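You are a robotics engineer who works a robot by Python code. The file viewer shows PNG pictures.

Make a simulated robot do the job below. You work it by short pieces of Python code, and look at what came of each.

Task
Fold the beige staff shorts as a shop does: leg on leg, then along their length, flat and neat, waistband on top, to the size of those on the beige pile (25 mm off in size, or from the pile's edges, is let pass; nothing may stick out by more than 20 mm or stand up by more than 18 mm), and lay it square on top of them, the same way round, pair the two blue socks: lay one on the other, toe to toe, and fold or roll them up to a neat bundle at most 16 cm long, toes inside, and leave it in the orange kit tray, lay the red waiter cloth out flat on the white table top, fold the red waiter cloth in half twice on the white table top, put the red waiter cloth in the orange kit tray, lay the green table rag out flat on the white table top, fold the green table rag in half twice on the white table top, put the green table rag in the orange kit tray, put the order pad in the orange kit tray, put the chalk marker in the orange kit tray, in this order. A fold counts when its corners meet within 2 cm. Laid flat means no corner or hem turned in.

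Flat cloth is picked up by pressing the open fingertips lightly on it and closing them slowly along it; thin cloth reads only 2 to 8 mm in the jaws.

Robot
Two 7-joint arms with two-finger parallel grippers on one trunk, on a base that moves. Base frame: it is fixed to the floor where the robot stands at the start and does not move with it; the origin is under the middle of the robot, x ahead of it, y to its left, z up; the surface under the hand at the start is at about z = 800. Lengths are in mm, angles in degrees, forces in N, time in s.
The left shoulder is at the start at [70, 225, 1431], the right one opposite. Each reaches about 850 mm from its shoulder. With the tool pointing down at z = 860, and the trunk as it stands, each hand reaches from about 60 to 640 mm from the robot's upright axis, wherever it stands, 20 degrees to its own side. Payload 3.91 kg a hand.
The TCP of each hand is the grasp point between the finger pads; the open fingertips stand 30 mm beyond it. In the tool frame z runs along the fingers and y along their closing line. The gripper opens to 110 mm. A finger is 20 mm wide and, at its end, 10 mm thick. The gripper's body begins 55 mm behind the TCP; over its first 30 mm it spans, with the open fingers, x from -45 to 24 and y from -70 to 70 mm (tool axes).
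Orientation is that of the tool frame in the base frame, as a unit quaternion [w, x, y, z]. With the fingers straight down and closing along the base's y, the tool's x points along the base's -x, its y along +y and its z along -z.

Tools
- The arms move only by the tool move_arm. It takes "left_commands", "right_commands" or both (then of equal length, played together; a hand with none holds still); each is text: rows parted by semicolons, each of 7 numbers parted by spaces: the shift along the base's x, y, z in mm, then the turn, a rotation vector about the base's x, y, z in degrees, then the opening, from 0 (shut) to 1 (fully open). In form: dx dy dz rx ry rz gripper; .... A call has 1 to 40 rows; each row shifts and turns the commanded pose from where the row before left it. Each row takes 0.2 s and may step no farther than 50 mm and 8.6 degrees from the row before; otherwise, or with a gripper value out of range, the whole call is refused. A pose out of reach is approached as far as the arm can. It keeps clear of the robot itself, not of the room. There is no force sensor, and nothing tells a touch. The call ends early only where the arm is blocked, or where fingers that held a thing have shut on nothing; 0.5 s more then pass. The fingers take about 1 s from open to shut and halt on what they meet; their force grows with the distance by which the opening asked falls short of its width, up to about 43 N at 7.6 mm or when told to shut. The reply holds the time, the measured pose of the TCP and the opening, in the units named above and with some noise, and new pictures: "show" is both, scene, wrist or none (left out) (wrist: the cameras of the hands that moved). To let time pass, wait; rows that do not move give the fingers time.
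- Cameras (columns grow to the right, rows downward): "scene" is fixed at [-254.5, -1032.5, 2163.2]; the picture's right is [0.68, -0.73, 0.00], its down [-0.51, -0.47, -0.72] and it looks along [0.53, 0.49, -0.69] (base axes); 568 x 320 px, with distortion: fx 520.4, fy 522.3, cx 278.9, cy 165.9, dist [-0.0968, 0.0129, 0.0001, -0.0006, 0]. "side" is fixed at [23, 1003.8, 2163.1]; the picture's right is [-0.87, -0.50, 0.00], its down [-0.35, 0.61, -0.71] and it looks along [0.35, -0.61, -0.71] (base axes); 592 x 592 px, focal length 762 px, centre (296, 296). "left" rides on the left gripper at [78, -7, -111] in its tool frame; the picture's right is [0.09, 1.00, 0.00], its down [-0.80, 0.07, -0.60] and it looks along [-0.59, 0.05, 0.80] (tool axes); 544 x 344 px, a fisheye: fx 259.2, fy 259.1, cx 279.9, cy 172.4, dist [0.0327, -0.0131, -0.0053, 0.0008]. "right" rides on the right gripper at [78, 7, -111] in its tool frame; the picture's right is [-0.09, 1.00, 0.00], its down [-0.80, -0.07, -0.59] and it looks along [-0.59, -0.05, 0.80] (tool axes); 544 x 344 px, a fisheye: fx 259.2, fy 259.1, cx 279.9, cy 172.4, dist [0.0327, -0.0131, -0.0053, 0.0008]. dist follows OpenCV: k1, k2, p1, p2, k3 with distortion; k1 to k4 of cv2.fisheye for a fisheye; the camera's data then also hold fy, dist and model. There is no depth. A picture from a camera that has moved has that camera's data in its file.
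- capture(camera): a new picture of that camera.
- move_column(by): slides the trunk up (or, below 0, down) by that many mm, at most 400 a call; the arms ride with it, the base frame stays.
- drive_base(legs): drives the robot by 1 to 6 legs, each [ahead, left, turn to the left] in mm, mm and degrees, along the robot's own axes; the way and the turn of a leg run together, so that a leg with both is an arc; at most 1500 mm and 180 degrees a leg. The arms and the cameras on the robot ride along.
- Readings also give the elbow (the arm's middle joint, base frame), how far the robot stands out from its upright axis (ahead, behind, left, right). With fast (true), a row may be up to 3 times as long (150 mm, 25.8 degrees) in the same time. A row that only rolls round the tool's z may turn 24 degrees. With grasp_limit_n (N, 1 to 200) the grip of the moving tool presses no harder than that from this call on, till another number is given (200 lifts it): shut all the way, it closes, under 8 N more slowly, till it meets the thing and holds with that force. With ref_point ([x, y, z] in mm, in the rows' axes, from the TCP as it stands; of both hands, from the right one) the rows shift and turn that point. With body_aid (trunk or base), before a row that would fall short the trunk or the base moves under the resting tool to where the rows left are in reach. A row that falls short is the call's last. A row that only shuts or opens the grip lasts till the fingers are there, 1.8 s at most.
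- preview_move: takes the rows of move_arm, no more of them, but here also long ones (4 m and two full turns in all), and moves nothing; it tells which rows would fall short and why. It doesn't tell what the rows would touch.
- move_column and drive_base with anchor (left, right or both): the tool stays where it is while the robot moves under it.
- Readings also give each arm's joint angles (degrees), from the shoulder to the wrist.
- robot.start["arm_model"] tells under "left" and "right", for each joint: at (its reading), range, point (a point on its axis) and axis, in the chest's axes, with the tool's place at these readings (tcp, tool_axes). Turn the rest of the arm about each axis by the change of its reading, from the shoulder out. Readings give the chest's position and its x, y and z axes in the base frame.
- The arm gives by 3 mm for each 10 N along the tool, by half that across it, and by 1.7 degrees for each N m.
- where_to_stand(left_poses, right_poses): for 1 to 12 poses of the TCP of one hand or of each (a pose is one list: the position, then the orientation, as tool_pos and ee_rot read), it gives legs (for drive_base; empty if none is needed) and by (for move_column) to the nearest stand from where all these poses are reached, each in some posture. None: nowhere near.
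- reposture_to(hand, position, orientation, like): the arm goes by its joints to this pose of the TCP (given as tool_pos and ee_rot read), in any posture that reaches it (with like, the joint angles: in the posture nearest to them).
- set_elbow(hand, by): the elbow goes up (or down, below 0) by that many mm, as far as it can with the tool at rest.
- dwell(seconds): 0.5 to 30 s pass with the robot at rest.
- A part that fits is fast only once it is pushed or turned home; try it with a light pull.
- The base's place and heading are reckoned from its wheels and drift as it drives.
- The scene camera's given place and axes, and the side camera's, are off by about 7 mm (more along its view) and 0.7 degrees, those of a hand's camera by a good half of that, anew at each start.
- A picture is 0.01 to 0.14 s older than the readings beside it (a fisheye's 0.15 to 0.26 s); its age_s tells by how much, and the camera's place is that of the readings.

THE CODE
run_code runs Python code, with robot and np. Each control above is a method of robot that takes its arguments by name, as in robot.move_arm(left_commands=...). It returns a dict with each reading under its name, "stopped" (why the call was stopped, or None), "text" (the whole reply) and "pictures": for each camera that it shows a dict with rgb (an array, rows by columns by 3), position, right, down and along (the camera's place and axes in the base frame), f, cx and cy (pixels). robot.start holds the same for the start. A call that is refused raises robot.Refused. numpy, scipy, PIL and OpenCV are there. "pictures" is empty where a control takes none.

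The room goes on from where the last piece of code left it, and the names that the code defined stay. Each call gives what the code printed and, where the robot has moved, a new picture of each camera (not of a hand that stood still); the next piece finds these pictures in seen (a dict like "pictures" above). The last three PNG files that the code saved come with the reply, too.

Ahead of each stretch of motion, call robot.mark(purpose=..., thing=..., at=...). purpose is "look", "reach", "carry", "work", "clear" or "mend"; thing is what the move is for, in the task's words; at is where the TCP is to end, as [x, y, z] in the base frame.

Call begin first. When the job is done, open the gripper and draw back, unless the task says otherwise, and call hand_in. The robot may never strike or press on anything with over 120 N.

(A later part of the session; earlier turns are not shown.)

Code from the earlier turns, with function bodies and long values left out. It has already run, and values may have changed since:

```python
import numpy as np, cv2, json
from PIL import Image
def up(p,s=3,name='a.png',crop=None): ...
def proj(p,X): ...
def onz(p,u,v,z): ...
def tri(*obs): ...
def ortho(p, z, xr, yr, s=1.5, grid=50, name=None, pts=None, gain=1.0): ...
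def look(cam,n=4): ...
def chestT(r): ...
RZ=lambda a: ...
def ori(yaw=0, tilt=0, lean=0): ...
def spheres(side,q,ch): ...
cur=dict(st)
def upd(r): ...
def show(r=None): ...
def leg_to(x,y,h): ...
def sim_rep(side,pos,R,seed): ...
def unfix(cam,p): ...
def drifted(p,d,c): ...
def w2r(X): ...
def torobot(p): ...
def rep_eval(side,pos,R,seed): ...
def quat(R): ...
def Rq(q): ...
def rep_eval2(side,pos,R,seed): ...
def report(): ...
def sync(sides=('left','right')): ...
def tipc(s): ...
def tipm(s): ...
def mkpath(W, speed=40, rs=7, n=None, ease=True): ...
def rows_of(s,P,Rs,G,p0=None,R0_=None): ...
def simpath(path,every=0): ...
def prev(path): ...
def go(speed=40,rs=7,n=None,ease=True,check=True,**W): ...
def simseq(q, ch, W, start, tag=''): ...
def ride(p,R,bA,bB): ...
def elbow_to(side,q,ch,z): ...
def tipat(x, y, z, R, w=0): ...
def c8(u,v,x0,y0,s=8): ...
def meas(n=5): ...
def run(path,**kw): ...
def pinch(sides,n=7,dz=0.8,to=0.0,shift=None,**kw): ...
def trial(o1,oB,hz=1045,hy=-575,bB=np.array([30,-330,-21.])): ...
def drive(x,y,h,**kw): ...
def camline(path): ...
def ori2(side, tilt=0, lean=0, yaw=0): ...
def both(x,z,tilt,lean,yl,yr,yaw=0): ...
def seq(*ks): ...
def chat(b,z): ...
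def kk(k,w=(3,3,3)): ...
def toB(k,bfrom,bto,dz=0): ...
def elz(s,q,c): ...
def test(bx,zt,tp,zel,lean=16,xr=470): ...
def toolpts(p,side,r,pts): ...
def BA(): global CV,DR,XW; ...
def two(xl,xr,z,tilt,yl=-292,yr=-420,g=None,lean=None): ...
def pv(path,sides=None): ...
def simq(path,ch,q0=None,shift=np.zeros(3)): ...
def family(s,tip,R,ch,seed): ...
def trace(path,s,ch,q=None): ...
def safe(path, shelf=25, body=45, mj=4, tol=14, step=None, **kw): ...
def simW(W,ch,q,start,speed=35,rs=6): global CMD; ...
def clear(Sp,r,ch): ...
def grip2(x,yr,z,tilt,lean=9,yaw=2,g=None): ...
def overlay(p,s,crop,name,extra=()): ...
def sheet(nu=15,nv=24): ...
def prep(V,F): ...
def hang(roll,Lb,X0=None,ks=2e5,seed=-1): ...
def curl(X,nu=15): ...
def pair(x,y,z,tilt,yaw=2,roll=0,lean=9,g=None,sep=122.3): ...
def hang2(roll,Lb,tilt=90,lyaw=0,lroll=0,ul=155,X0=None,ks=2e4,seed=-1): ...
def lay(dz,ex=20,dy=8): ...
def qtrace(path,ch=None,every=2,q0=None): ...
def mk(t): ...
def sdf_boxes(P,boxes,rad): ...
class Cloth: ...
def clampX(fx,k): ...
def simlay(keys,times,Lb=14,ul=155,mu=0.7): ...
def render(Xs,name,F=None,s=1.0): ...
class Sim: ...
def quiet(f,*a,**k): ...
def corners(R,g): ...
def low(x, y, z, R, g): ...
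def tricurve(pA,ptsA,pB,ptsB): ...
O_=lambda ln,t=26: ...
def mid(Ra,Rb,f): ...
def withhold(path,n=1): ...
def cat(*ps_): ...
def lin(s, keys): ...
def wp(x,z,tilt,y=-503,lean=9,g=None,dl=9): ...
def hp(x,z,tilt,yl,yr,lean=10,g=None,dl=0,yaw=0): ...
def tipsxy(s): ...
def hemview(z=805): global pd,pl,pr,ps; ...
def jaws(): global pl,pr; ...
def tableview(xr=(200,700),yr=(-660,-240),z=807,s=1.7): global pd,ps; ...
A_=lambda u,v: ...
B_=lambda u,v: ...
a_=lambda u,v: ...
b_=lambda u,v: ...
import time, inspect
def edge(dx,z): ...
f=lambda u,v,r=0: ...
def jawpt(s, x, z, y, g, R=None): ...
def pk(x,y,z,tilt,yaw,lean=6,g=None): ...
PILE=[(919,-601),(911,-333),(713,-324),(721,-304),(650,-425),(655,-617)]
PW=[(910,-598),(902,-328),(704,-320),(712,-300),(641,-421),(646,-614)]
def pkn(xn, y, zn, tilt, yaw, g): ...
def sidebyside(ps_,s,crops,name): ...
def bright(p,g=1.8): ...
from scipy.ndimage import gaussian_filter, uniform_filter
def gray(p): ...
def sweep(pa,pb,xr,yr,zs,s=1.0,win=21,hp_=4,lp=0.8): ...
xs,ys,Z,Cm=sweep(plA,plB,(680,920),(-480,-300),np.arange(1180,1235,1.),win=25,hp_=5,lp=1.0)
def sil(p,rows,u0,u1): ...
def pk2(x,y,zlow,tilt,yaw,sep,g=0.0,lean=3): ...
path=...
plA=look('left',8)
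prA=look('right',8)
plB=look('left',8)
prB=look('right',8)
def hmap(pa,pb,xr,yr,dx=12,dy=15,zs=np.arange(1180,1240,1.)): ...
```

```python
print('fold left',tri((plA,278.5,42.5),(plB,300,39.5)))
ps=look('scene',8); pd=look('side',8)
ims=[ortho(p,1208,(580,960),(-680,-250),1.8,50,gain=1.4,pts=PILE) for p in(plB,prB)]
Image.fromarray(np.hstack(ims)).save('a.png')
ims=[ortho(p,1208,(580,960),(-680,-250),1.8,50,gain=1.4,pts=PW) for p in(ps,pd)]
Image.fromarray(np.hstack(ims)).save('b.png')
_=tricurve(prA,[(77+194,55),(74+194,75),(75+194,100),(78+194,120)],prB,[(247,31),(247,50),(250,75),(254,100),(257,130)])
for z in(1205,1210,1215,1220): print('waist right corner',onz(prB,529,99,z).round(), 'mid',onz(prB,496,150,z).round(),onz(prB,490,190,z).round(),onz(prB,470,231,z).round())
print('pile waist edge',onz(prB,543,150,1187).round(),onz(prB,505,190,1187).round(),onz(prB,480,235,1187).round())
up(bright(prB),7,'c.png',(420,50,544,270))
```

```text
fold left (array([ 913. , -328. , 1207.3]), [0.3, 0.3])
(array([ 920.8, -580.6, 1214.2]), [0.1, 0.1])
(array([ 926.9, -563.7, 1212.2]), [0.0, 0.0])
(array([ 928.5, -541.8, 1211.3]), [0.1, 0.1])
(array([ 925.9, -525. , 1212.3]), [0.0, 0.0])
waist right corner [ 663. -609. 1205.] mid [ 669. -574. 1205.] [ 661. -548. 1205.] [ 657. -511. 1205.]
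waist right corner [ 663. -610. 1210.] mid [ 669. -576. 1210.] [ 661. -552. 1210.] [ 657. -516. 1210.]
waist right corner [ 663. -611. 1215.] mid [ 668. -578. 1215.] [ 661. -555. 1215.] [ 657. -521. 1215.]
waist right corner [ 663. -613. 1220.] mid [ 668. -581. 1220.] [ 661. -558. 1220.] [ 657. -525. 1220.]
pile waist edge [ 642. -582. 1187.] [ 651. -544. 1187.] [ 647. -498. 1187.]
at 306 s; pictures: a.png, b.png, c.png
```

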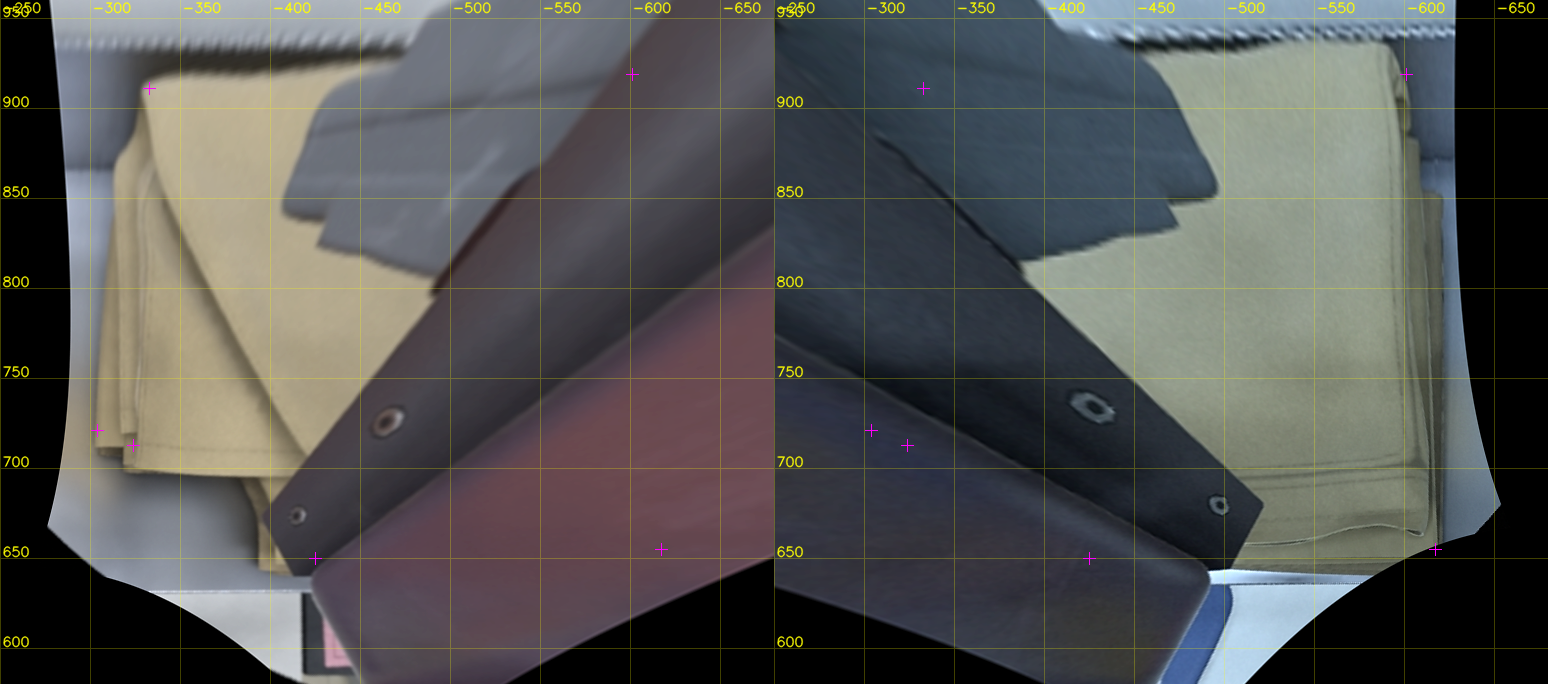

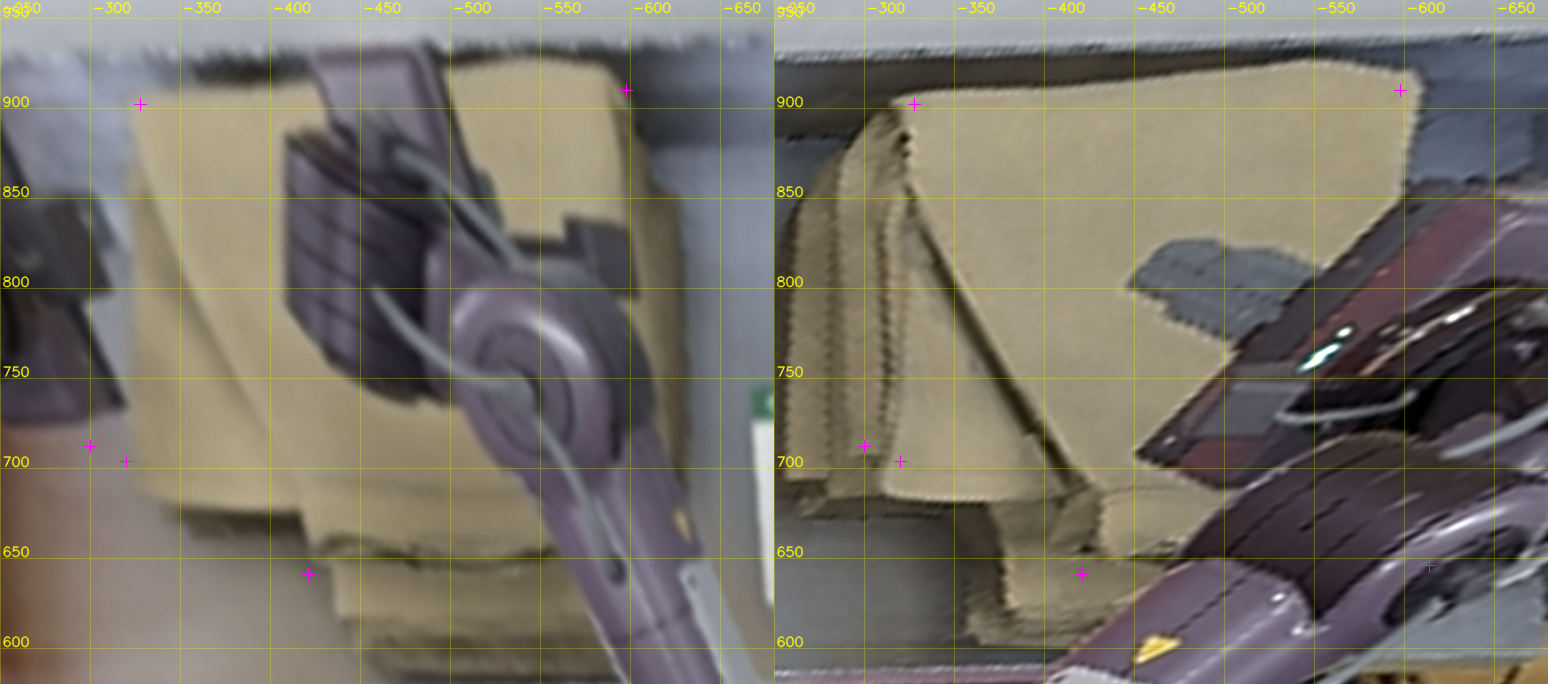

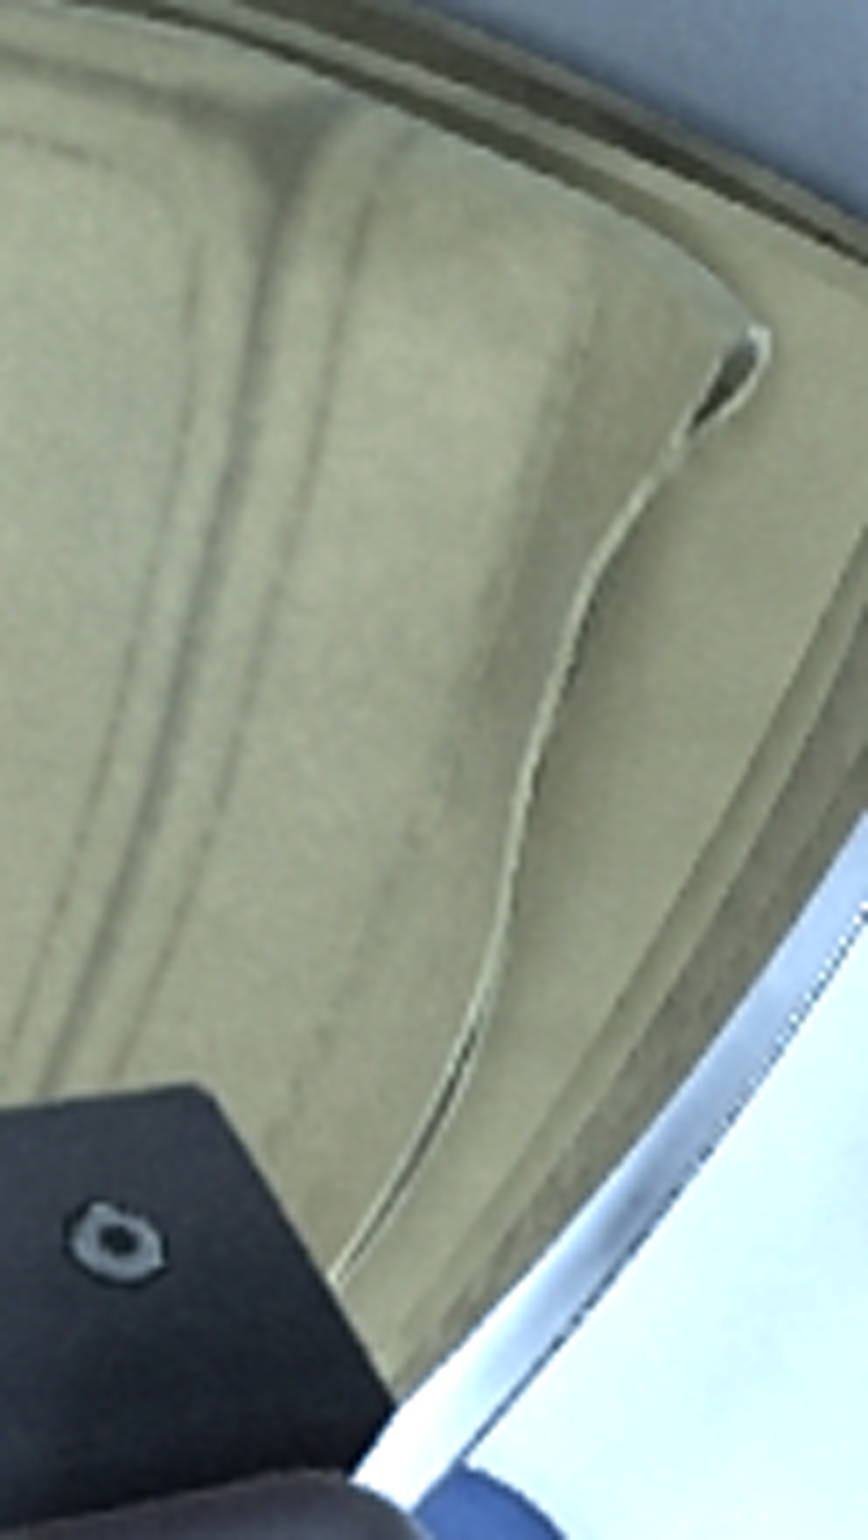

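```python
pd=look('side',12)
S0=robot.start['pictures']['scene']
im1=ortho(pd,803,(260,760),(-160,300),1.8,50,gain=1.2)
Image.fromarray(im1).save('a.png')
im=ortho(pd,803,(260,760),(-160,300),2,0).astype(int)
m=((im[...,2]-im[...,0])>28).astype(np.uint8)
cs,_=cv2.findContours(m,cv2.RETR_EXTERNAL,cv2.CHAIN_APPROX_NONE)
SOCK=[]
for c in sorted(cs,key=cv2.contourArea)[-2:]:
    a=cv2.approxPolyDP(c,3,True)[:,0]; P=np.c_[760-a[:,1]/2,300-a[:,0]/2]; print(cv2.contourArea(c)/4,P.round().astype(int).tolist()); SOCK.append(np.c_[760-c[:,0,1]/2,300-c[:,0,0]/2])
SOCK.sort(key=lambda P:P[:,1].mean())
from scipy.spatial import cKDTree
def icp(A,B):
    T=cKDTree(B); R=np.eye(2); t=B.mean(0)-A.mean(0)
    for i in range(50):
        d,j=T.query(A@R.T+t); a=A-A.mean(0); b=B[j]-B[j].mean(0); U,_,Vt=np.linalg.svd(b.T@a); R=U@Vt; t=B[j].mean(0)-R@A.mean(0)
    return R,t,d
R12,t12,d=icp(SOCK[0],SOCK[1]); print(np.degrees(np.arctan2(R12[1,0],R12[0,0])),t12,d.mean(),d.max())
```

```text
32939.375 [[700, 11], [692, 25], [673, 53], [668, 64], [664, 68], [644, 58], [630, 48], [610, 42], [548, 4], [525, -6], [514, -5], [496, -10], [482, -9], [366, 44], [346, 40], [322, 44], [320, 39], [322, 26], [320, 18], [312, 11], [304, 7], [303, 2], [320, -14], [330, -32], [451, -87], [483, -98], [514, -102], [539, -96], [578, -75], [616, -48], [651, -28], [671, -9], [696, 6]]
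33574.25 [[698, 151], [662, 212], [652, 208], [623, 192], [608, 188], [558, 156], [528, 142], [510, 141], [496, 136], [481, 138], [462, 144], [362, 192], [344, 190], [318, 194], [318, 174], [316, 168], [298, 154], [300, 150], [317, 134], [324, 120], [330, 114], [450, 58], [481, 47], [507, 43], [538, 50], [652, 118], [668, 132]]
-1.0130217121817255 [ -3.34808384 154.90803381] 0.6907697087032507 2.646474015753216
at 306 s; pictures: a.png
```

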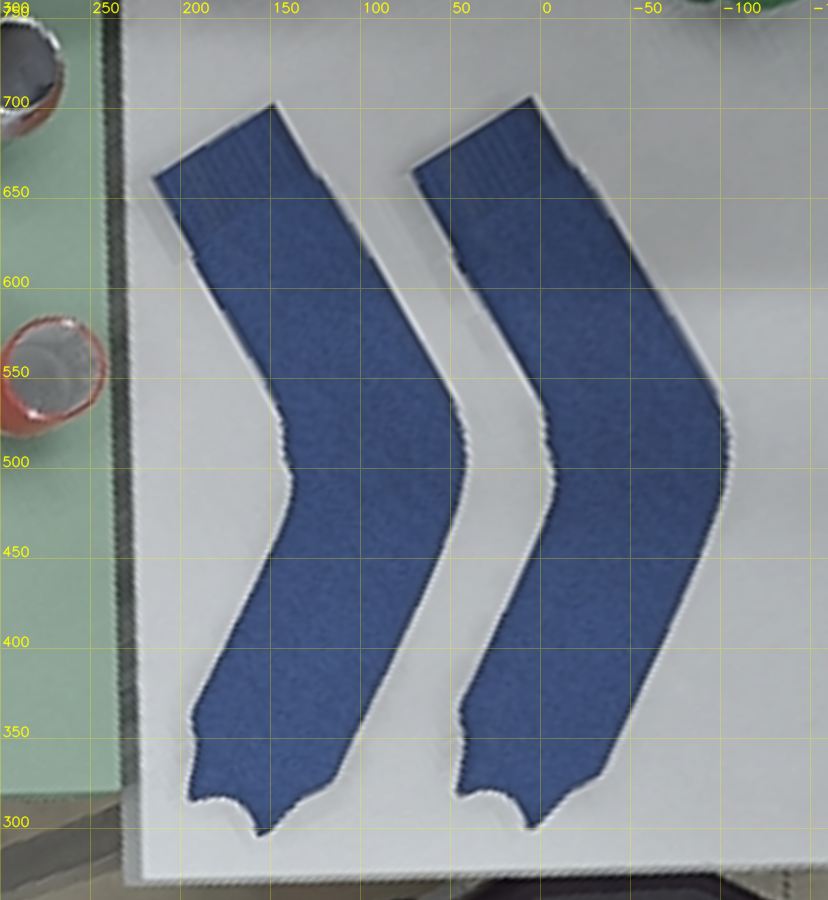

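```python
import io, contextlib
def trial(fn):
    # runs fn(S) in the model; returns worst margins
    S=Sim(); log=[]
    def rep(tag,o=None):
        sp_={k:spheres(k,S.q[k],S.ch()) for k in S.q}
        d=np.linalg.norm(sp_['left'][0][:,None]-sp_['right'][0][None],axis=2)-sp_['left'][1][:,None]-sp_['right'][1][None]
        if o: log.append((tag,o,int(d.min())))
    S.rep=rep; fn(S)
    w=dict(shelf=min(v[0][0] for t,o,g in log for v in o.values()),table=min(v[0][1] for t,o,g in log for v in o.values()),body=min(v[0][3] for t,o,g in log for v in o.values()),mj=min(v[1] for t,o,g in log for v in o.values()),err=max(v[2] for t,o,g in log for v in o.values()),gap=min(g for t,o,g in log))
    return w,log
GN=np.array([352,33.]); GF=np.array([633,41.]); mv=lambda p:R12@p+t12
def sockseq(S,b,cz,tn=25,tf=30):
    S.drive(*b); S.col(cz)
    Rn=ori(-8,tn,-3); Rf=ori(28,tf,-3); Rf2=ori(28,tf+12,-3)
    S.arms({'left':[((350,50,900),Rn,.4),((*GN,803),Rn,.4)],'right':[((540,-20,960),Rf2,.4),((*GF,803),Rf,.4)]},'reach')
    S.arms({'left':[((352,80,890),Rn,0)],'right':[((632,88,890),Rf2,0)]},'up')
    S.arms({'left':[((*mv(GN),810),Rn,0)],'right':[((*mv(GF),810),Rf,0)]},'down')
res=[]
t0=time.time()
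for h in(30,45,60):
    for bx,by in((-60,-200),(0,-250),(-40,-300),(40,-330),(80,-380),(0,-380),(-100,-120)):
        w,log=trial(lambda S:sockseq(S,(bx,by,h),-190)); print(h,bx,by,w)
print(time.time()-t0)
```

```text
30 -60 -200 {'shelf': 63, 'table': 57, 'body': -4, 'mj': 2, 'err': 40, 'gap': 84}
30 0 -250 {'shelf': 10, 'table': 57, 'body': -19, 'mj': 0, 'err': 50, 'gap': 101}
30 -40 -300 {'shelf': 50, 'table': 58, 'body': -15, 'mj': 0, 'err': 114, 'gap': 96}
30 40 -330 {'shelf': -29, 'table': 54, 'body': -19, 'mj': 0, 'err': 159, 'gap': 112}
30 80 -380 {'shelf': -40, 'table': 58, 'body': -17, 'mj': 0, 'err': 201, 'gap': 112}
30 0 -380 {'shelf': 10, 'table': 56, 'body': -16, 'mj': 0, 'err': 203, 'gap': 112}
30 -100 -120 {'shelf': 79, 'table': 57, 'body': 7, 'mj': 9, 'err': 7, 'gap': 70}
45 -60 -200 {'shelf': 78, 'table': 57, 'body': -14, 'mj': 2, 'err': 0, 'gap': 90}
45 0 -250 {'shelf': 65, 'table': 57, 'body': -18, 'mj': 0, 'err': 0, 'gap': 111}
45 -40 -300 {'shelf': 82, 'table': 57, 'body': -19, 'mj': 0, 'err': 44, 'gap': 97}
45 40 -330 {'shelf': 26, 'table': 57, 'body': -20, 'mj': 0, 'err': 31, 'gap': 112}
45 80 -380 {'shelf': -5, 'table': 57, 'body': -19, 'mj': 0, 'err': 63, 'gap': 112}
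45 0 -380 {'shelf': 65, 'table': 58, 'body': -17, 'mj': 0, 'err': 91, 'gap': 102}
45 -100 -120 {'shelf': 77, 'table': 57, 'body': -15, 'mj': 3, 'err': 0, 'gap': 63}
60 -60 -200 {'shelf': 76, 'table': 57, 'body': -26, 'mj': 0, 'err': 10, 'gap': 112}
60 0 -250 {'shelf': 70, 'table': 57, 'body': -25, 'mj': 0, 'err': 5, 'gap': 112}
60 -40 -300 {'shelf': 79, 'table': 57, 'body': -22, 'mj': 0, 'err': 16, 'gap': 102}
60 40 -330 {'shelf': 75, 'table': 57, 'body': -23, 'mj': 0, 'err': 7, 'gap': 112}
60 80 -380 {'shelf': 59, 'table': 57, 'body': -22, 'mj': 0, 'err': 26, 'gap': 111}
60 0 -380 {'shelf': 81, 'table': 57, 'body': -7, 'mj': 0, 'err': 33, 'gap': 112}
60 -100 -120 {'shelf': 79, 'table': 57, 'body': -22, 'mj': 0, 'err': 30, 'gap': 97}
2.860611915588379
at 306 s; pictures: none, as the robot has not moved
```

```python
def sockseq(S,b,cz,tn,tf,yn,yf,el,er):
    S.drive(*b); S.col(cz)
    if el: S.elbow('left',S.z-el)
    if er: S.elbow('right',S.z-er)
    Rn=ori(yn,tn,-3); Rf=ori(yf,tf,-3); Rf2=ori(yf,tf+8,-3)
    S.arms({'left':[((350,50,900),Rn,.4),((*GN,803),Rn,.4)],'right':[((540,-20,960),Rf2,.4),((*GF,803),Rf,.4)]},'reach')
    S.arms({'left':[((352,80,890),Rn,0)],'right':[((632,88,890),Rf2,0)]},'up')
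    S.arms({'left':[((*mv(GN),810),Rn,0)],'right':[((*mv(GF),810),Rf,0)]},'down')
def score(w): return min(w['shelf']-30,w['table'],w['body']-45,(w['mj']-4)*3,w['gap']-30)-5*w['err']
rng_=np.random.default_rng(0); res=[]; t0=time.time()
while time.time()-t0<50:
    a=((int(rng_.uniform(-180,60)),int(rng_.uniform(-330,60)),int(rng_.uniform(10,60))),int(rng_.uniform(-220,-60)),int(rng_.uniform(10,30)),int(rng_.uniform(22,35)),int(rng_.uniform(-15,10)),int(rng_.uniform(15,35)),int(rng_.choice([0,0,150,100])),int(rng_.choice([0,0,150,100])))
    try: w,log=trial(lambda S:sockseq(S,*a))
    except Exception as e: continue
    res.append((score(w),a,w))
res.sort(key=lambda r:-r[0]); print(len(res))
for r in res[:14]: print(r)
```

```text
252
(3, ((-41, 34, 12), -63, 19, 33, -10, 33, 0, 100), {'shelf': 52, 'table': 50, 'body': 55, 'mj': 5, 'err': 0, 'gap': 112})
(-9, ((-10, -58, 31), -86, 16, 30, -1, 16, 0, 0), {'shelf': 46, 'table': 57, 'body': 36, 'mj': 10, 'err': 0, 'gap': 65})
(-9, ((-119, 57, 11), -201, 19, 31, 8, 31, 0, 100), {'shelf': 68, 'table': 55, 'body': 36, 'mj': 2, 'err': 0, 'gap': 86})
(-12, ((-40, -213, 43), -188, 28, 26, -12, 27, 100, 100), {'shelf': 32, 'table': 66, 'body': 94, 'mj': 0, 'err': 0, 'gap': 112})
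(-12, ((-74, 42, 34), -151, 22, 34, 8, 24, 100, 100), {'shelf': 71, 'table': 48, 'body': 67, 'mj': 0, 'err': 0, 'gap': 89})
(-12, ((-170, -44, 40), -215, 24, 22, 3, 25, 100, 100), {'shelf': 29, 'table': 69, 'body': 73, 'mj': 0, 'err': 0, 'gap': 112})
(-12, ((-7, -78, 40), -208, 14, 29, -5, 34, 100, 100), {'shelf': 24, 'table': 60, 'body': 94, 'mj': 0, 'err': 0, 'gap': 112})
(-12, ((-13, -101, 46), -136, 19, 25, -9, 28, 100, 150), {'shelf': 19, 'table': 68, 'body': 94, 'mj': 0, 'err': 0, 'gap': 112})
(-12, ((-18, -108, 41), -76, 13, 23, -11, 16, 100, 150), {'shelf': 21, 'table': 70, 'body': 94, 'mj': 0, 'err': 0, 'gap': 103})
(-12, ((1, -140, 45), -169, 27, 25, -14, 29, 100, 150), {'shelf': 19, 'table': 67, 'body': 94, 'mj': 0, 'err': 0, 'gap': 112})
(-12, ((-22, -61, 39), -201, 23, 22, -10, 23, 150, 0), {'shelf': 47, 'table': 70, 'body': 42, 'mj': 0, 'err': 0, 'gap': 70})
(-12, ((-7, -174, 34), -188, 28, 24, 0, 26, 150, 100), {'shelf': 25, 'table': 66, 'body': 94, 'mj': 0, 'err': 0, 'gap': 112})
(-12, ((21, -178, 50), -175, 24, 29, -3, 28, 100, 0), {'shelf': 68, 'table': 60, 'body': 82, 'mj': 0, 'err': 0, 'gap': 112})
(-12, ((-61, -68, 28), -212, 29, 28, 3, 25, 100, 100), {'shelf': 38, 'table': 62, 'body': 94, 'mj': 0, 'err': 0, 'gap': 112})
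at 306 s; pictures: none, as the robot has not moved
```

```python
for a in (((21,-178,50),-175,24,29,-3,28,100,0),((-10,-58,31),-86,16,30,-1,16,0,0),((-40,-100,35),-170,24,30,-5,28,0,0),((-40,-100,35),-170,30,36,-5,28,0,0)):
    print(a); S=Sim(); sockseq(S,*a)
```

```text
((21, -178, 50), -175, 24, 29, -3, 28, 100, 0)
drive l [361, 359, 1283] ([70, 99, 189, 99], 31, 0, [32, 12, -23, 112, -33, -83, -31]) elb [-38, 187, 1198] gap 112
drive r [515, 231, 1283] ([70, 99, 164, 94], 30, 0, [28, 9, -12, 113, -46, -82, -29]) elb [373, -175, 1187] gap 112
col l [361, 359, 1108] ([254, 99, 544, 99], 31, 0, [32, 12, -23, 112, -33, -83, -31]) elb [-38, 187, 1023] gap 112
col r [515, 231, 1108] ([69, 99, 368, 94], 30, 0, [28, 9, -12, 113, -46, -82, -29]) elb [373, -175, 1012] gap 112
elbow l [361, 359, 1108] ([254, 99, 544, 99], [65, 30, -52, 106, -80, -62, 43]) elb [-52, 299, 1163] gap 113
elbow r [515, 231, 1108] ([69, 99, 368, 94], [28, 9, -12, 113, -46, -82, -29]) elb [373, -175, 1012] gap 113
reach l [352, 33, 803] ([239, 69, 544, 99], 0, 0, [67, 12, -104, 97, -48, -33, 110]) elb [35, 257, 1144] gap 125
reach r [633, 41, 803] ([68, 60, 254, 82], 0, 0, [4, 21, -6, 94, -15, -71, 46]) elb [345, -305, 985] gap 125
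up l [352, 80, 890] ([275, 82, 547, 99], 23, 0, [76, 19, -95, 105, -60, -25, 116]) elb [13, 287, 1193] gap 116
up r [632, 88, 890] ([68, 70, 257, 99], 38, 0, [11, 25, -14, 101, -10, -77, 48]) elb [378, -292, 999] gap 116
down l [349, 182, 810] ([280, 76, 548, 99], 25, 0, [71, 26, -101, 91, -46, -17, 94]) elb [-26, 295, 1170] gap 133
down r [630, 185, 810] ([71, 67, 257, 99], 37, 0, [29, 14, -25, 68, -7, -70, 49]) elb [389, -188, 1017] gap 133
((-10, -58, 31), -86, 16, 30, -1, 16, 0, 0)
drive l [486, 339, 1283] ([72, 99, 187, 99], 31, 0, [32, 12, -23, 112, -33, -83, -31]) elb [53, 307, 1198] gap 112
drive r [590, 168, 1283] ([73, 99, 169, 94], 30, 0, [28, 9, -12, 113, -46, -82, -29]) elb [324, -170, 1187] gap 112
col l [486, 339, 1197] ([167, 99, 434, 99], 31, 0, [32, 12, -23, 112, -33, -83, -31]) elb [53, 307, 1112] gap 112
col r [590, 168, 1197] ([46, 99, 328, 94], 30, 0, [28, 9, -12, 113, -46, -82, -29]) elb [324, -170, 1101] gap 112
reach l [352, 33, 803] ([160, 73, 440, 36], 13, 0, [3, 2, -54, 87, -1, -71, 23]) elb [-39, 181, 1053] gap 86
reach r [633, 41, 803] ([48, 57, 268, 91], 10, 0, [16, 19, -27, 72, -4, -56, 46]) elb [295, -240, 1083] gap 86
up l [352, 80, 890] ([260, 86, 534, 39], 24, 0, [-1, 2, -43, 103, -7, -85, 18]) elb [-56, 174, 1052] gap 65
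up r [632, 88, 890] ([79, 68, 270, 99], 42, 0, [19, 22, -35, 84, 5, -64, 46]) elb [311, -245, 1092] gap 65
down l [349, 182, 810] ([265, 80, 534, 42], 24, 0, [-4, 1, -24, 92, -15, -72, 7]) elb [-66, 168, 1052] gap 102
down r [630, 185, 810] ([81, 64, 270, 78], 24, 0, [36, 2, -39, 44, 4, -54, 47]) elb [327, -114, 1120] gap 102
((-40, -100, 35), -170, 24, 30, -5, 28, 0, 0)
drive l [427, 331, 1283] ([74, 99, 191, 99], 31, 0, [32, 12, -23, 112, -33, -83, -31]) elb [-2, 268, 1198] gap 112
drive r [543, 167, 1283] ([81, 99, 172, 94], 30, 0, [28, 9, -12, 113, -46, -82, -29]) elb [301, -188, 1187] gap 112
col l [427, 331, 1113] ([198, 99, 491, 99], 31, 0, [32, 12, -23, 112, -33, -83, -31]) elb [-2, 268, 1028] gap 112
col r [543, 167, 1113] ([68, 99, 373, 94], 30, 0, [28, 9, -12, 113, -46, -82, -29]) elb [301, -188, 1017] gap 112
reach l [352, 33, 803] ([198, 69, 494, 19], 13, 0, [1, 0, -46, 98, -5, -75, 12]) elb [-87, 125, 969] gap 88
reach r [633, 41, 803] ([58, 57, 256, 65], 13, 0, [15, 13, -8, 80, -10, -65, 24]) elb [262, -242, 992] gap 88
up l [352, 80, 890] ([273, 82, 546, 19], 16, 0, [-1, -6, -34, 109, -11, -89, 5]) elb [-78, 97, 971] gap 85
up r [632, 88, 890] ([72, 68, 258, 96], 35, 0, [18, 14, -14, 89, -5, -69, 26]) elb [275, -236, 997] gap 85
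down l [349, 182, 810] ([278, 76, 546, 21], 13, 0, [-3, -10, -13, 99, -19, -78, -9]) elb [-76, 82, 973] gap 114
down r [630, 185, 810] ([75, 64, 259, 85], 26, 0, [36, 3, -24, 54, 0, -62, 29]) elb [307, -140, 1038] gap 114
((-40, -100, 35), -170, 30, 36, -5, 28, 0, 0)
drive l [427, 331, 1283] ([74, 99, 191, 99], 31, 0, [32, 12, -23, 112, -33, -83, -31]) elb [-2, 268, 1198] gap 112
drive r [543, 167, 1283] ([81, 99, 172, 94], 30, 0, [28, 9, -12, 113, -46, -82, -29]) elb [301, -188, 1187] gap 112
col l [427, 331, 1113] ([198, 99, 491, 99], 31, 0, [32, 12, -23, 112, -33, -83, -31]) elb [-2, 268, 1028] gap 112
col r [543, 167, 1113] ([68, 99, 373, 94], 30, 0, [28, 9, -12, 113, -46, -82, -29]) elb [301, -188, 1017] gap 112
reach l [352, 33, 803] ([199, 65, 495, 24], 16, 0, [0, 5, -49, 100, -4, -67, 14]) elb [-107, 142, 968] gap 100
reach r [633, 41, 803] ([63, 43, 265, 69], 11, 0, [12, 15, -10, 83, -5, -58, 24]) elb [255, -258, 989] gap 100
up l [352, 80, 890] ([286, 78, 555, 22], 20, 0, [-3, -3, -34, 112, -14, -81, 9]) elb [-95, 104, 969] gap 73
up r [632, 88, 890] ([93, 53, 268, 99], 37, 0, [15, 16, -18, 92, 2, -62, 24]) elb [267, -252, 994] gap 73
down l [349, 182, 810] ([290, 72, 555, 23], 14, 0, [-6, -8, -11, 101, -26, -71, -4]) elb [-95, 82, 972] gap 110
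down r [630, 185, 810] ([96, 50, 268, 83], 27, 0, [32, 4, -27, 59, 6, -57, 26]) elb [296, -153, 1025] gap 110
at 306 s; pictures: none, as the robot has not moved
```

```python
res=[]; t0=time.time()
while time.time()-t0<45:
    a=((int(rng_.uniform(-80,30)),int(rng_.uniform(-200,-60)),int(rng_.uniform(30,48))),int(rng_.uniform(-200,-140)),int(rng_.uniform(12,25)),int(rng_.uniform(24,31)),int(rng_.uniform(-14,-2)),28,int(rng_.choice([170,190,210])),0)
    try: w,log=trial(lambda S:sockseq(S,*a))
    except Exception as e: continue
    res.append((score(w),a,w))
res.sort(key=lambda r:-r[0]); print(len(res))
for r in res[:10]: print(r)
```

```text
484
(-38, ((-43, -115, 37), -150, 23, 26, -5, 28, 210, 0), {'shelf': 58, 'table': 67, 'body': 7, 'mj': 9, 'err': 0, 'gap': 90})
(-39, ((-66, -69, 33), -146, 21, 29, -9, 28, 210, 0), {'shelf': 63, 'table': 60, 'body': 6, 'mj': 8, 'err': 0, 'gap': 60})
(-42, ((-60, -117, 34), -170, 23, 29, -4, 28, 210, 0), {'shelf': 63, 'table': 60, 'body': 3, 'mj': 8, 'err': 0, 'gap': 82})
(-42, ((13, -111, 39), -142, 21, 30, -5, 28, 210, 0), {'shelf': 37, 'table': 57, 'body': 3, 'mj': 4, 'err': 0, 'gap': 103})
(-44, ((-64, -69, 31), -153, 17, 26, -3, 28, 210, 0), {'shelf': 56, 'table': 67, 'body': 1, 'mj': 5, 'err': 0, 'gap': 62})
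(-44, ((-36, -86, 31), -154, 23, 26, -2, 28, 170, 0), {'shelf': 50, 'table': 67, 'body': 1, 'mj': 0, 'err': 0, 'gap': 74})
(-44, ((12, -61, 36), -152, 22, 27, -4, 28, 210, 0), {'shelf': 22, 'table': 65, 'body': 1, 'mj': 2, 'err': 0, 'gap': 91})
(-45, ((11, -98, 31), -145, 22, 26, -8, 28, 210, 0), {'shelf': 8, 'table': 67, 'body': 0, 'mj': 6, 'err': 0, 'gap': 100})
(-45, ((15, -150, 43), -147, 24, 25, -4, 28, 210, 0), {'shelf': 52, 'table': 68, 'body': 0, 'mj': 6, 'err': 0, 'gap': 112})
(-45, ((-27, -111, 35), -162, 22, 24, -5, 28, 210, 0), {'shelf': 51, 'table': 69, 'body': 0, 'mj': 6, 'err': 0, 'gap': 89})
at 306 s; pictures: none, as the robot has not moved
```

```python
def sockseq(S,b,cz,tn,tf,yn,yf,el,tw,zw):
    S.drive(*b); S.col(cz)
    Rn=ori(yn,tn,-3); Rf=ori(yf,tf,-3); Rf2=ori(yf,tf+8,-3)
    S.arms({'left':[((400,110,zw),ori(yn,tw,-3),.4)],'right':[((560,20,zw),ori(yf,50,-3),.4)]},'turn')
    if el: S.elbow('left',S.z-el)
    S.arms({'left':[((352,40,860),Rn,.4),((*GN,803),Rn,.4)],'right':[((615,35,860),Rf,.4),((*GF,803),Rf,.4)]},'reach')
    S.arms({'left':[((352,80,890),Rn,0)],'right':[((632,88,890),Rf2,0)]},'up')
    S.arms({'left':[((*mv(GN),810),Rn,0)],'right':[((*mv(GF),810),Rf,0)]},'down')
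res=[]; t0=time.time()
while time.time()-t0<55:
    a=((int(rng_.uniform(-110,30)),int(rng_.uniform(-200,-20)),int(rng_.uniform(22,48))),int(rng_.uniform(-200,-80)),int(rng_.uniform(12,25)),int(rng_.uniform(24,31)),int(rng_.uniform(-14,-2)),28,int(rng_.choice([0,150,170])),int(rng_.uniform(35,60)),int(rng_.uniform(900,1000)))
    try: w,log=trial(lambda S:sockseq(S,*a))
    except Exception as e: continue
    res.append((score(w),a,w))
res.sort(key=lambda r:-r[0]); print(len(res))
for r in res[:10]: print(r)
print([r for r in res if r[1][6]==0][:5])
```

```text
22944518944
limit [-22.3 -23.1 -26.4 130.3  33.6 -72.1 -60.4] 997.7734866755866
limit [ -8.3 -23.5 -11.3 102.2   5.8 -62.9 -36.3] 1046.8988366617232
limit [-12.4 -23.3 -23.1 102.1 -15.6 -49.6 -22.7] 989.6644693383536
limit [-12.  -23.  -10.5 116.5  -5.7 -73.6 -30.6] 1027.07680108178
limit [-32.7 -23.7 -31.1 117.    6.8 -58.4 -48.4] 1117.8630766253516
limit [-10.4 -23.6 -26.2 106.2 -12.2 -56.7 -22.3] 988.7891679442278
limit [-26.9 -23.2 -24.2 130.2  -3.9 -64.2 -32.4] 996.9528584339371
limit [  9.8 -23.3 -14.   92.1 -32.1 -74.2  -5.1] 978.165611524397
limit [-21.6 -23.5 -20.6 103.   -7.7 -45.5 -31.9] 1060.0959557635608
limit [ -5.4 -23.1 -17.  108.3   2.7 -66.7 -29.7] 979.3816468540454
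limit [  4.3 -23.2  -1.6  96.4 -18.5 -72.6 -23.7] 1083.8786144503515
limit [-19.8 -23.3 -33.1 118.8  21.9 -71.7 -52.8] 987.5339841040524
limit [ -2.2 -23.1  -2.2 111.1 -41.9 -81.1  -3. ] 994.2901130490393
limit [-20.6 -23.5 -35.5 118.    9.7 -60.7 -39.4] 1023.4325946549615
limit [  2.8 -23.2 -24.8  97.5   1.9 -78.4 -30.8] 1004.1369232499869
limit [-26.6 -23.2 -16.7 121.  -30.2 -58.3 -18.6] 998.706163359637
limit [-10.1 -23.2 -18.1 107.4 -16.  -71.8 -25.2] 1002.3695771092962
limit [-11.5 -23.4 -36.6 110.9  42.9 -68.3 -59.2] 989.8561340929764
limit [-32.  -23.3  -0.7 118.5 -29.3 -47.9 -22.8] 1109.1387258534373
limit [ -6.2 -23.8  -1.7 115.  -52.8 -63.4   3.9] 968.175725607724
limit [ -3.4 -23.3 -12.7 102.2 -22.4 -60.9 -17.9] 1014.8363410561852
limit [-23.4 -23.2  -1.1 124.1 -29.3 -60.5 -15. ] 1061.6544761996931
limit [ -4.9 -23.2 -15.4 104.3 -18.  -76.3 -23.4] 1027.7672199310614
limit [-16.1 -23.2 -29.7 121.1  12.7 -70.1 -40.5] 1008.3860353389427
limit [-11.2 -23.6 -14.8 113.3  -3.8 -63.3 -27.9] 998.6169718612523
limit [  6.4 -23.1 -21.9 105.8  66.2 -80.3 -79.9] 1015.7160779951371
limit [-16.6 -23.2 -18.8 111.3   5.6 -66.9 -40.1] 1082.8864409546964
limit [-28.2 -23.5 -27.5 127.7  41.8 -67.3 -68.2] 1092.148989677597
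limit [-25.  -23.1 -26.5 119.    3.9 -56.  -36. ] 996.3904514706564
limit [-10.6 -23.4 -16.4 106.2 -13.8 -55.3 -22.3] 988.8470418152256
limit [ -5.3 -23.  -36.6 115.1  23.7 -87.  -52.2] 998.8407479878949
limit [  17.7  -23.3  -14.8  104.2   82.8  -94.7 -108.2] 1010.2699208845984
limit [ -6.  -23.6  -6.   93.  -28.5 -45.1 -21.3] 1078.3437154949265
limit [ -6.3 -23.4 -30.1  97.2  -3.4 -54.4 -24.5] 1061.5472237415381
limit [  0.7 -23.3  -5.  111.1 -50.1 -77.1   6.9] 980.6669612114486
limit [-16.4 -23.3 -23.3 109.2 -12.7 -57.2 -25.7] 1019.1254985004416
limit [ -5.2 -23.8   0.4 110.  -59.8 -64.4   4. ] 983.8048269093221
limit [-17.2 -23.9   0.3 125.  -40.8 -61.3  -5.1] 995.5191644439983
limit [ -9.2 -23.3  -0.4 107.4 -13.8 -60.5 -24. ] 1014.984439371864
limit [  4.8 -23.5   2.1  98.1 -37.2 -71.2 -12.1] 1011.1823679358503
limit [   5.7  -23.5  -10.7  114.2   82.8  -95.7 -117.4] 1028.7240913179044
limit [-17.6 -23.3  -8.2 116.  -16.  -53.8 -22.7] 1034.9659658315986
limit [-18.3 -23.8  -6.5 109.9 -14.4 -46.5 -24.1] 1047.4462358149642
limit [-25.4 -23.2 -24.  124.5  24.4 -65.2 -51.6] 1027.59677760038
limit [-17.5 -23.6 -17.1 103.3  -7.2 -55.8 -33.3] 1082.8912154937586
limit [-12.3 -23.2 -46.1 116.4  27.9 -74.3 -49.2] 973.9504595149997
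limit [-15.9 -23.5  -2.6 102.1 -36.8 -55.1 -23.6] 1084.9694245219293
limit [ -1.8 -23.  -24.6  96.2 -15.1 -53.5 -17.4] 973.0988438174104
limit [  5.2 -23.2 -26.5  94.1  11.9 -77.1 -33.4] 1033.8451077237264
limit [-22.5 -23.6 -24.7 115.3   3.8 -64.2 -40.9] 1088.888694749059
limit [  4.9 -23.2 -23.7 110.   -2.2 -95.  -27.2] 999.4647898142362
limit [-16.1 -23.    1.1  98.8 -45.3 -47.6 -23.3] 1085.7754806311054
limit [  6.5 -23.2 -37.5 100.8  30.7 -79.1 -41. ] 982.8572808868288
limit [-11.8 -23.5 -18.6 106.1 -23.6 -54.5 -17.9] 1011.9755388610789
limit [-12.5 -23.  -18.2 121.5  44.4 -79.5 -72.7] 1018.0796489790191
limit [-10.1 -23.2  -8.7  99.2 -17.9 -51.7 -24.1] 1080.0609144876828
limit [-14.6 -23.  -28.4 104.5  19.6 -61.  -43.6] 1077.8710675175662
limit [ -0.6 -23.2 -13.2  95.4 -13.9 -62.5 -22.9] 1054.5175818212274
limit [ 25.9   4.7 -63.8 116.5  84.1 -95.8 -45.3] 1000.3626385506853
limit [ -9.9 -23.3 -38.1 108.6  45.4 -72.5 -63. ] 983.0831498993107
limit [ -7.  -23.8  15.4 115.  -57.7 -67.4   1.9] 992.1539684823574
limit [-19.4 -23.6 -15.1 129.  -36.4 -68.1  -5.2] 973.9399271993063
limit [  5.  -23.1 -32.4  92.1   8.7 -69.1 -24.8] 971.9381850522632
limit [-20.1 -23.8   9.2 126.  -49.6 -66.3  -2.1] 1064.9953741943186
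limit [-18.1 -23.8  11.2 127.  -55.7 -67.3   4.9] 1024.3082966035965
limit [ -0.3 -23.2  -9.6 102.4 -15.  -70.7 -23.1] 1021.4804643741306
limit [ -4.4 -23.  -13.5 107.2   6.  -65.6 -32.5] 1045.608432037374
limit [ 14.1  -7.2 -12.5 109.6 -84.3 -76.4  65.7] 957.2701401015859
limit [-10.7 -23.1 -13.3 109.1 -25.9 -56.1 -15.6] 969.689255970131
limit [-11.5 -23.3  -8.4 108.2 -26.4 -61.2 -19. ] 1035.2384446581432
limit [-18.  -23.5 -14.1 109.5 -16.1 -65.9 -30.6] 1053.337907578882
limit [-11.  -23.2 -47.7 112.4  39.8 -73.9 -57. ] 995.0869221396443
limit [   2.8  -23.5   -6.7  114.2   82.8  -95.7 -121.4] 1037.9970375359028
limit [ -7.4 -23.3 -21.4 106.1 -21.6 -63.6 -17.7] 988.5088839976472
limit [ -0.2 -23.1 -12.8 115.1  30.8 -90.  -65.2] 972.3369548181648
limit [-19.7 -23.5 -13.9 114.2  -9.6 -57.4 -28.5] 1073.6467336909373
limit [-12.2 -23.3  -8.9  98.6 -23.2 -61.8 -30.1] 1069.9376461618153
limit [ -4.5 -23.3  -1.3  93.4 -22.9 -53.8 -24.8] 1056.0710783659847
limit [ -8.2 -23.3 -28.   93.2  -1.8 -54.6 -29.2] 1041.5634587407685
limit [ 22.7 -14.1 -19.3 101.  -84.7 -87.2  78.2] 982.9061841817081
limit [-17.7 -23.1 -19.8 108.5  -2.7 -63.9 -35.7] 1058.9016572594182
limit [-23.5 -23.1 -21.6 109.1   2.6 -54.9 -38.7] 1062.5859724086115
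limit [ -11.5  -23.5  -24.9  135.1   82.8  -85.8 -109.5] 974.2550019934283
limit [-18.3 -23.2 -10.8 107.  -34.2 -51.2 -19.2] 1071.7630921196992
limit [-17.9 -23.6 -18.2 126.2 -15.6 -65.8 -19.6] 973.6792269990763
limit [  9.9 -23.2   3.9  99.1 -20.9 -81.  -22. ] 1050.8647366781424
limit [-17.3 -23.5 -31.7  98.1 -11.5 -50.  -28.9] 1042.6584442335525
limit [-28.  -23.2 -32.6 126.8  39.5 -65.8 -64.8] 1051.762739627162
580
(12, ((-37, -44, 36), -102, 16, 26, -6, 28, 150, 59, 910), {'shelf': 57, 'table': 67, 'body': 64, 'mj': 8, 'err': 0, 'gap': 81})
(5, ((-29, -91, 33), -117, 21, 29, -2, 28, 150, 50, 944), {'shelf': 47, 'table': 60, 'body': 50, 'mj': 11, 'err': 0, 'gap': 79})
(5, ((-58, -82, 32), -102, 19, 27, -4, 28, 170, 49, 931), {'shelf': 57, 'table': 65, 'body': 50, 'mj': 12, 'err': 0, 'gap': 74})
(0, ((-23, -34, 26), -82, 12, 27, -6, 28, 150, 43, 971), {'shelf': 31, 'table': 65, 'body': 49, 'mj': 4, 'err': 0, 'gap': 64})
(-2, ((-63, -60, 41), -99, 16, 26, -3, 28, 150, 54, 939), {'shelf': 58, 'table': 67, 'body': 43, 'mj': 12, 'err': 0, 'gap': 78})
(-4, ((-55, -56, 42), -144, 21, 27, -2, 28, 170, 56, 916), {'shelf': 61, 'table': 65, 'body': 41, 'mj': 3, 'err': 0, 'gap': 76})
(-5, ((-47, -26, 37), -87, 13, 29, -5, 28, 170, 41, 942), {'shelf': 60, 'table': 60, 'body': 40, 'mj': 8, 'err': 0, 'gap': 64})
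(-6, ((-82, -41, 37), -114, 22, 29, -7, 28, 150, 57, 944), {'shelf': 68, 'table': 60, 'body': 39, 'mj': 18, 'err': 0, 'gap': 72})
(-8, ((-72, -37, 40), -81, 24, 29, -3, 28, 150, 45, 981), {'shelf': 65, 'table': 60, 'body': 37, 'mj': 14, 'err': 0, 'gap': 67})
(-8, ((-47, -72, 28), -98, 22, 29, -3, 28, 0, 38, 976), {'shelf': 47, 'table': 60, 'body': 37, 'mj': 15, 'err': 0, 'gap': 58})
[(-8, ((-47, -72, 28), -98, 22, 29, -3, 28, 0, 38, 976), {'shelf': 47, 'table': 60, 'body': 37, 'mj': 15, 'err': 0, 'gap': 58}), (-14, ((-5, -27, 29), -80, 13, 28, -11, 28, 0, 45, 936), {'shelf': 23, 'table': 62, 'body': 31, 'mj': 20, 'err': 0, 'gap': 77}), (-16, ((-46, -67, 27), -106, 14, 26, -9, 28, 0, 36, 935), {'shelf': 46, 'table': 67, 'body': 29, 'mj': 14, 'err': 0, 'gap': 60}), (-16, ((-22, -46, 28), -171, 22, 26, -2, 28, 0, 37, 951), {'shelf': 25, 'table': 67, 'body': 29, 'mj': 20, 'err': 0, 'gap': 55}), (-16, ((0, -66, 34), -101, 12, 26, -2, 28, 0, 45, 904), {'shelf': 30, 'table': 67, 'body': 29, 'mj': 19, 'err': 0, 'gap': 71})]
at 306 s; pictures: none, as the robot has not moved
```

```python
GN=np.array([364,34.]); res=[]; t0=time.time()
while time.time()-t0<45:
    a=((int(rng_.uniform(-110,10)),int(rng_.uniform(-170,-20)),int(rng_.uniform(22,45))),int(rng_.uniform(-160,-70)),int(rng_.uniform(10,25)),int(rng_.uniform(24,30)),-20,28,int(rng_.choice([0,0,160])),int(rng_.uniform(25,50)),int(rng_.uniform(900,1000)))
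    try: w,log=quiet(trial,lambda S:sockseq(S,*a))
    except Exception as e: err=e; continue
    res.append((score(w),a,w))
res.sort(key=lambda r:-r[0]); print(len(res))
for r in res[:8]: print(r)
for r in [r for r in res if r[1][6]==0][:5]: print(r)
```

```text
528
(-21, ((-33, -30, 25), -89, 15, 28, -20, 28, 0, 34, 916), {'shelf': 34, 'table': 62, 'body': 24, 'mj': 14, 'err': 0, 'gap': 70})
(-27, ((-36, -26, 23), -127, 11, 29, -20, 28, 0, 34, 902), {'shelf': 29, 'table': 60, 'body': 18, 'mj': 13, 'err': 0, 'gap': 59})
(-27, ((-60, -22, 30), -76, 23, 25, -20, 28, 0, 38, 905), {'shelf': 54, 'table': 68, 'body': 18, 'mj': 14, 'err': 0, 'gap': 78})
(-27, ((0, -81, 29), -70, 23, 24, -20, 28, 0, 26, 901), {'shelf': 20, 'table': 69, 'body': 18, 'mj': 12, 'err': 0, 'gap': 57})
(-28, ((-43, -20, 23), -75, 10, 27, -20, 28, 0, 49, 926), {'shelf': 39, 'table': 65, 'body': 17, 'mj': 14, 'err': 0, 'gap': 69})
(-31, ((-36, -59, 32), -71, 23, 26, -20, 28, 0, 28, 901), {'shelf': 49, 'table': 67, 'body': 14, 'mj': 11, 'err': 0, 'gap': 58})
(-33, ((-59, -20, 25), -141, 15, 27, -20, 28, 0, 32, 900), {'shelf': 50, 'table': 65, 'body': 12, 'mj': 11, 'err': 0, 'gap': 60})
(-33, ((-33, -44, 22), -95, 13, 28, -20, 28, 0, 26, 955), {'shelf': 29, 'table': 62, 'body': 12, 'mj': 10, 'err': 0, 'gap': 55})
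(-21, ((-33, -30, 25), -89, 15, 28, -20, 28, 0, 34, 916), {'shelf': 34, 'table': 62, 'body': 24, 'mj': 14, 'err': 0, 'gap': 70})
(-27, ((-36, -26, 23), -127, 11, 29, -20, 28, 0, 34, 902), {'shelf': 29, 'table': 60, 'body': 18, 'mj': 13, 'err': 0, 'gap': 59})
(-27, ((-60, -22, 30), -76, 23, 25, -20, 28, 0, 38, 905), {'shelf': 54, 'table': 68, 'body': 18, 'mj': 14, 'err': 0, 'gap': 78})
(-27, ((0, -81, 29), -70, 23, 24, -20, 28, 0, 26, 901), {'shelf': 20, 'table': 69, 'body': 18, 'mj': 12, 'err': 0, 'gap': 57})
(-28, ((-43, -20, 23), -75, 10, 27, -20, 28, 0, 49, 926), {'shelf': 39, 'table': 65, 'body': 17, 'mj': 14, 'err': 0, 'gap': 69})
at 306 s; pictures: none, as the robot has not moved
```

```python
GN=np.array([352,33.])
S=Sim(); sockseq(S,(-37,-50,35),-105,17,27,-6,28,150,58,915)
robot.mark(purpose='reach',thing='blue socks',at=[352,33,833])
drive(-37,-50,35)
ps=look('scene',8); pd=look('side',8)
ims=[ortho(p,1210,(580,960),(-680,-250),1.8,50,gain=1.4,pts=PW) for p in(ps,pd)]
Image.fromarray(np.hstack(ims)).save('a.png')
up(ps,7,'b.png',(310,80,460,200)); up(pd,7,'c.png',(240,40,420,150))
```

```text
drive l [430, 381, 1283] ([71, 99, 191, 99], 31, 0, [32, 12, -23, 112, -33, -83, -31]) elb [1, 318, 1198] gap 112
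drive r [546, 217, 1283] ([77, 99, 171, 94], 30, 0, [28, 9, -12, 113, -46, -82, -29]) elb [304, -138, 1187] gap 112
col l [430, 381, 1178] ([224, 99, 488, 99], 31, 0, [32, 12, -23, 112, -33, -83, -31]) elb [1, 318, 1093] gap 112
col r [546, 217, 1178] ([83, 99, 370, 94], 30, 0, [28, 9, -12, 113, -46, -82, -29]) elb [304, -138, 1082] gap 112
turn l [400, 110, 915] ([200, 99, 489, 62], 28, 0, [-6, 9, -44, 103, 0, -35, 6]) elb [-141, 193, 1035] gap 83
turn r [560, 20, 915] ([54, 99, 357, 99], 24, 0, [-15, 32, -14, 112, 8, -48, 31]) elb [199, -347, 1081] gap 83
elbow l [400, 110, 915] ([286, 99, 527, 99], [59, 24, -115, 103, 18, -42, 72]) elb [24, 397, 1181] gap 83
elbow r [560, 20, 915] ([130, 99, 361, 99], [-15, 32, -14, 112, 8, -48, 31]) elb [199, -347, 1081] gap 83
reach l [352, 33, 803] ([260, 73, 530, 84], 17, 0, [43, 1, -85, 76, -53, -48, 98]) elb [69, 282, 1116] gap 95
reach r [633, 41, 803] ([68, 65, 251, 99], 32, 0, [13, 18, -8, 73, -18, -56, 33]) elb [270, -219, 1060] gap 95
up l [352, 80, 890] ([255, 86, 531, 88], 8, 0, [46, 6, -73, 88, -75, -49, 111]) elb [65, 312, 1130] gap 78
up r [632, 88, 890] ([61, 75, 253, 99], 41, 0, [12, 19, -12, 87, -14, -62, 35]) elb [268, -225, 1060] gap 78
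down l [349, 182, 810] ([258, 80, 531, 99], 11, 0, [45, 19, -77, 82, -55, -39, 88]) elb [16, 360, 1132] gap 112
down r [630, 185, 810] ([64, 72, 254, 92], 30, 0, [32, 7, -24, 52, -7, -56, 34]) elb [308, -117, 1091] gap 112
left [413.4, 366.7, 1300.8] w 0.0 q [31.7, 11.8, -23.3, 112.0, -32.8, -83.5, -31.4]
right [527.1, 198.5, 1300.4] w 0.0 q [28.6, 10.3, -13.2, 113.5, -45.7, -81.9, -28.1]
base [-44.6, -44.2, 34.2] chest [-38.1, -38.7, 1438.3] t 309.3
at 309 s; pictures: scene, right, left, side, a.png, b.png, c.png
```

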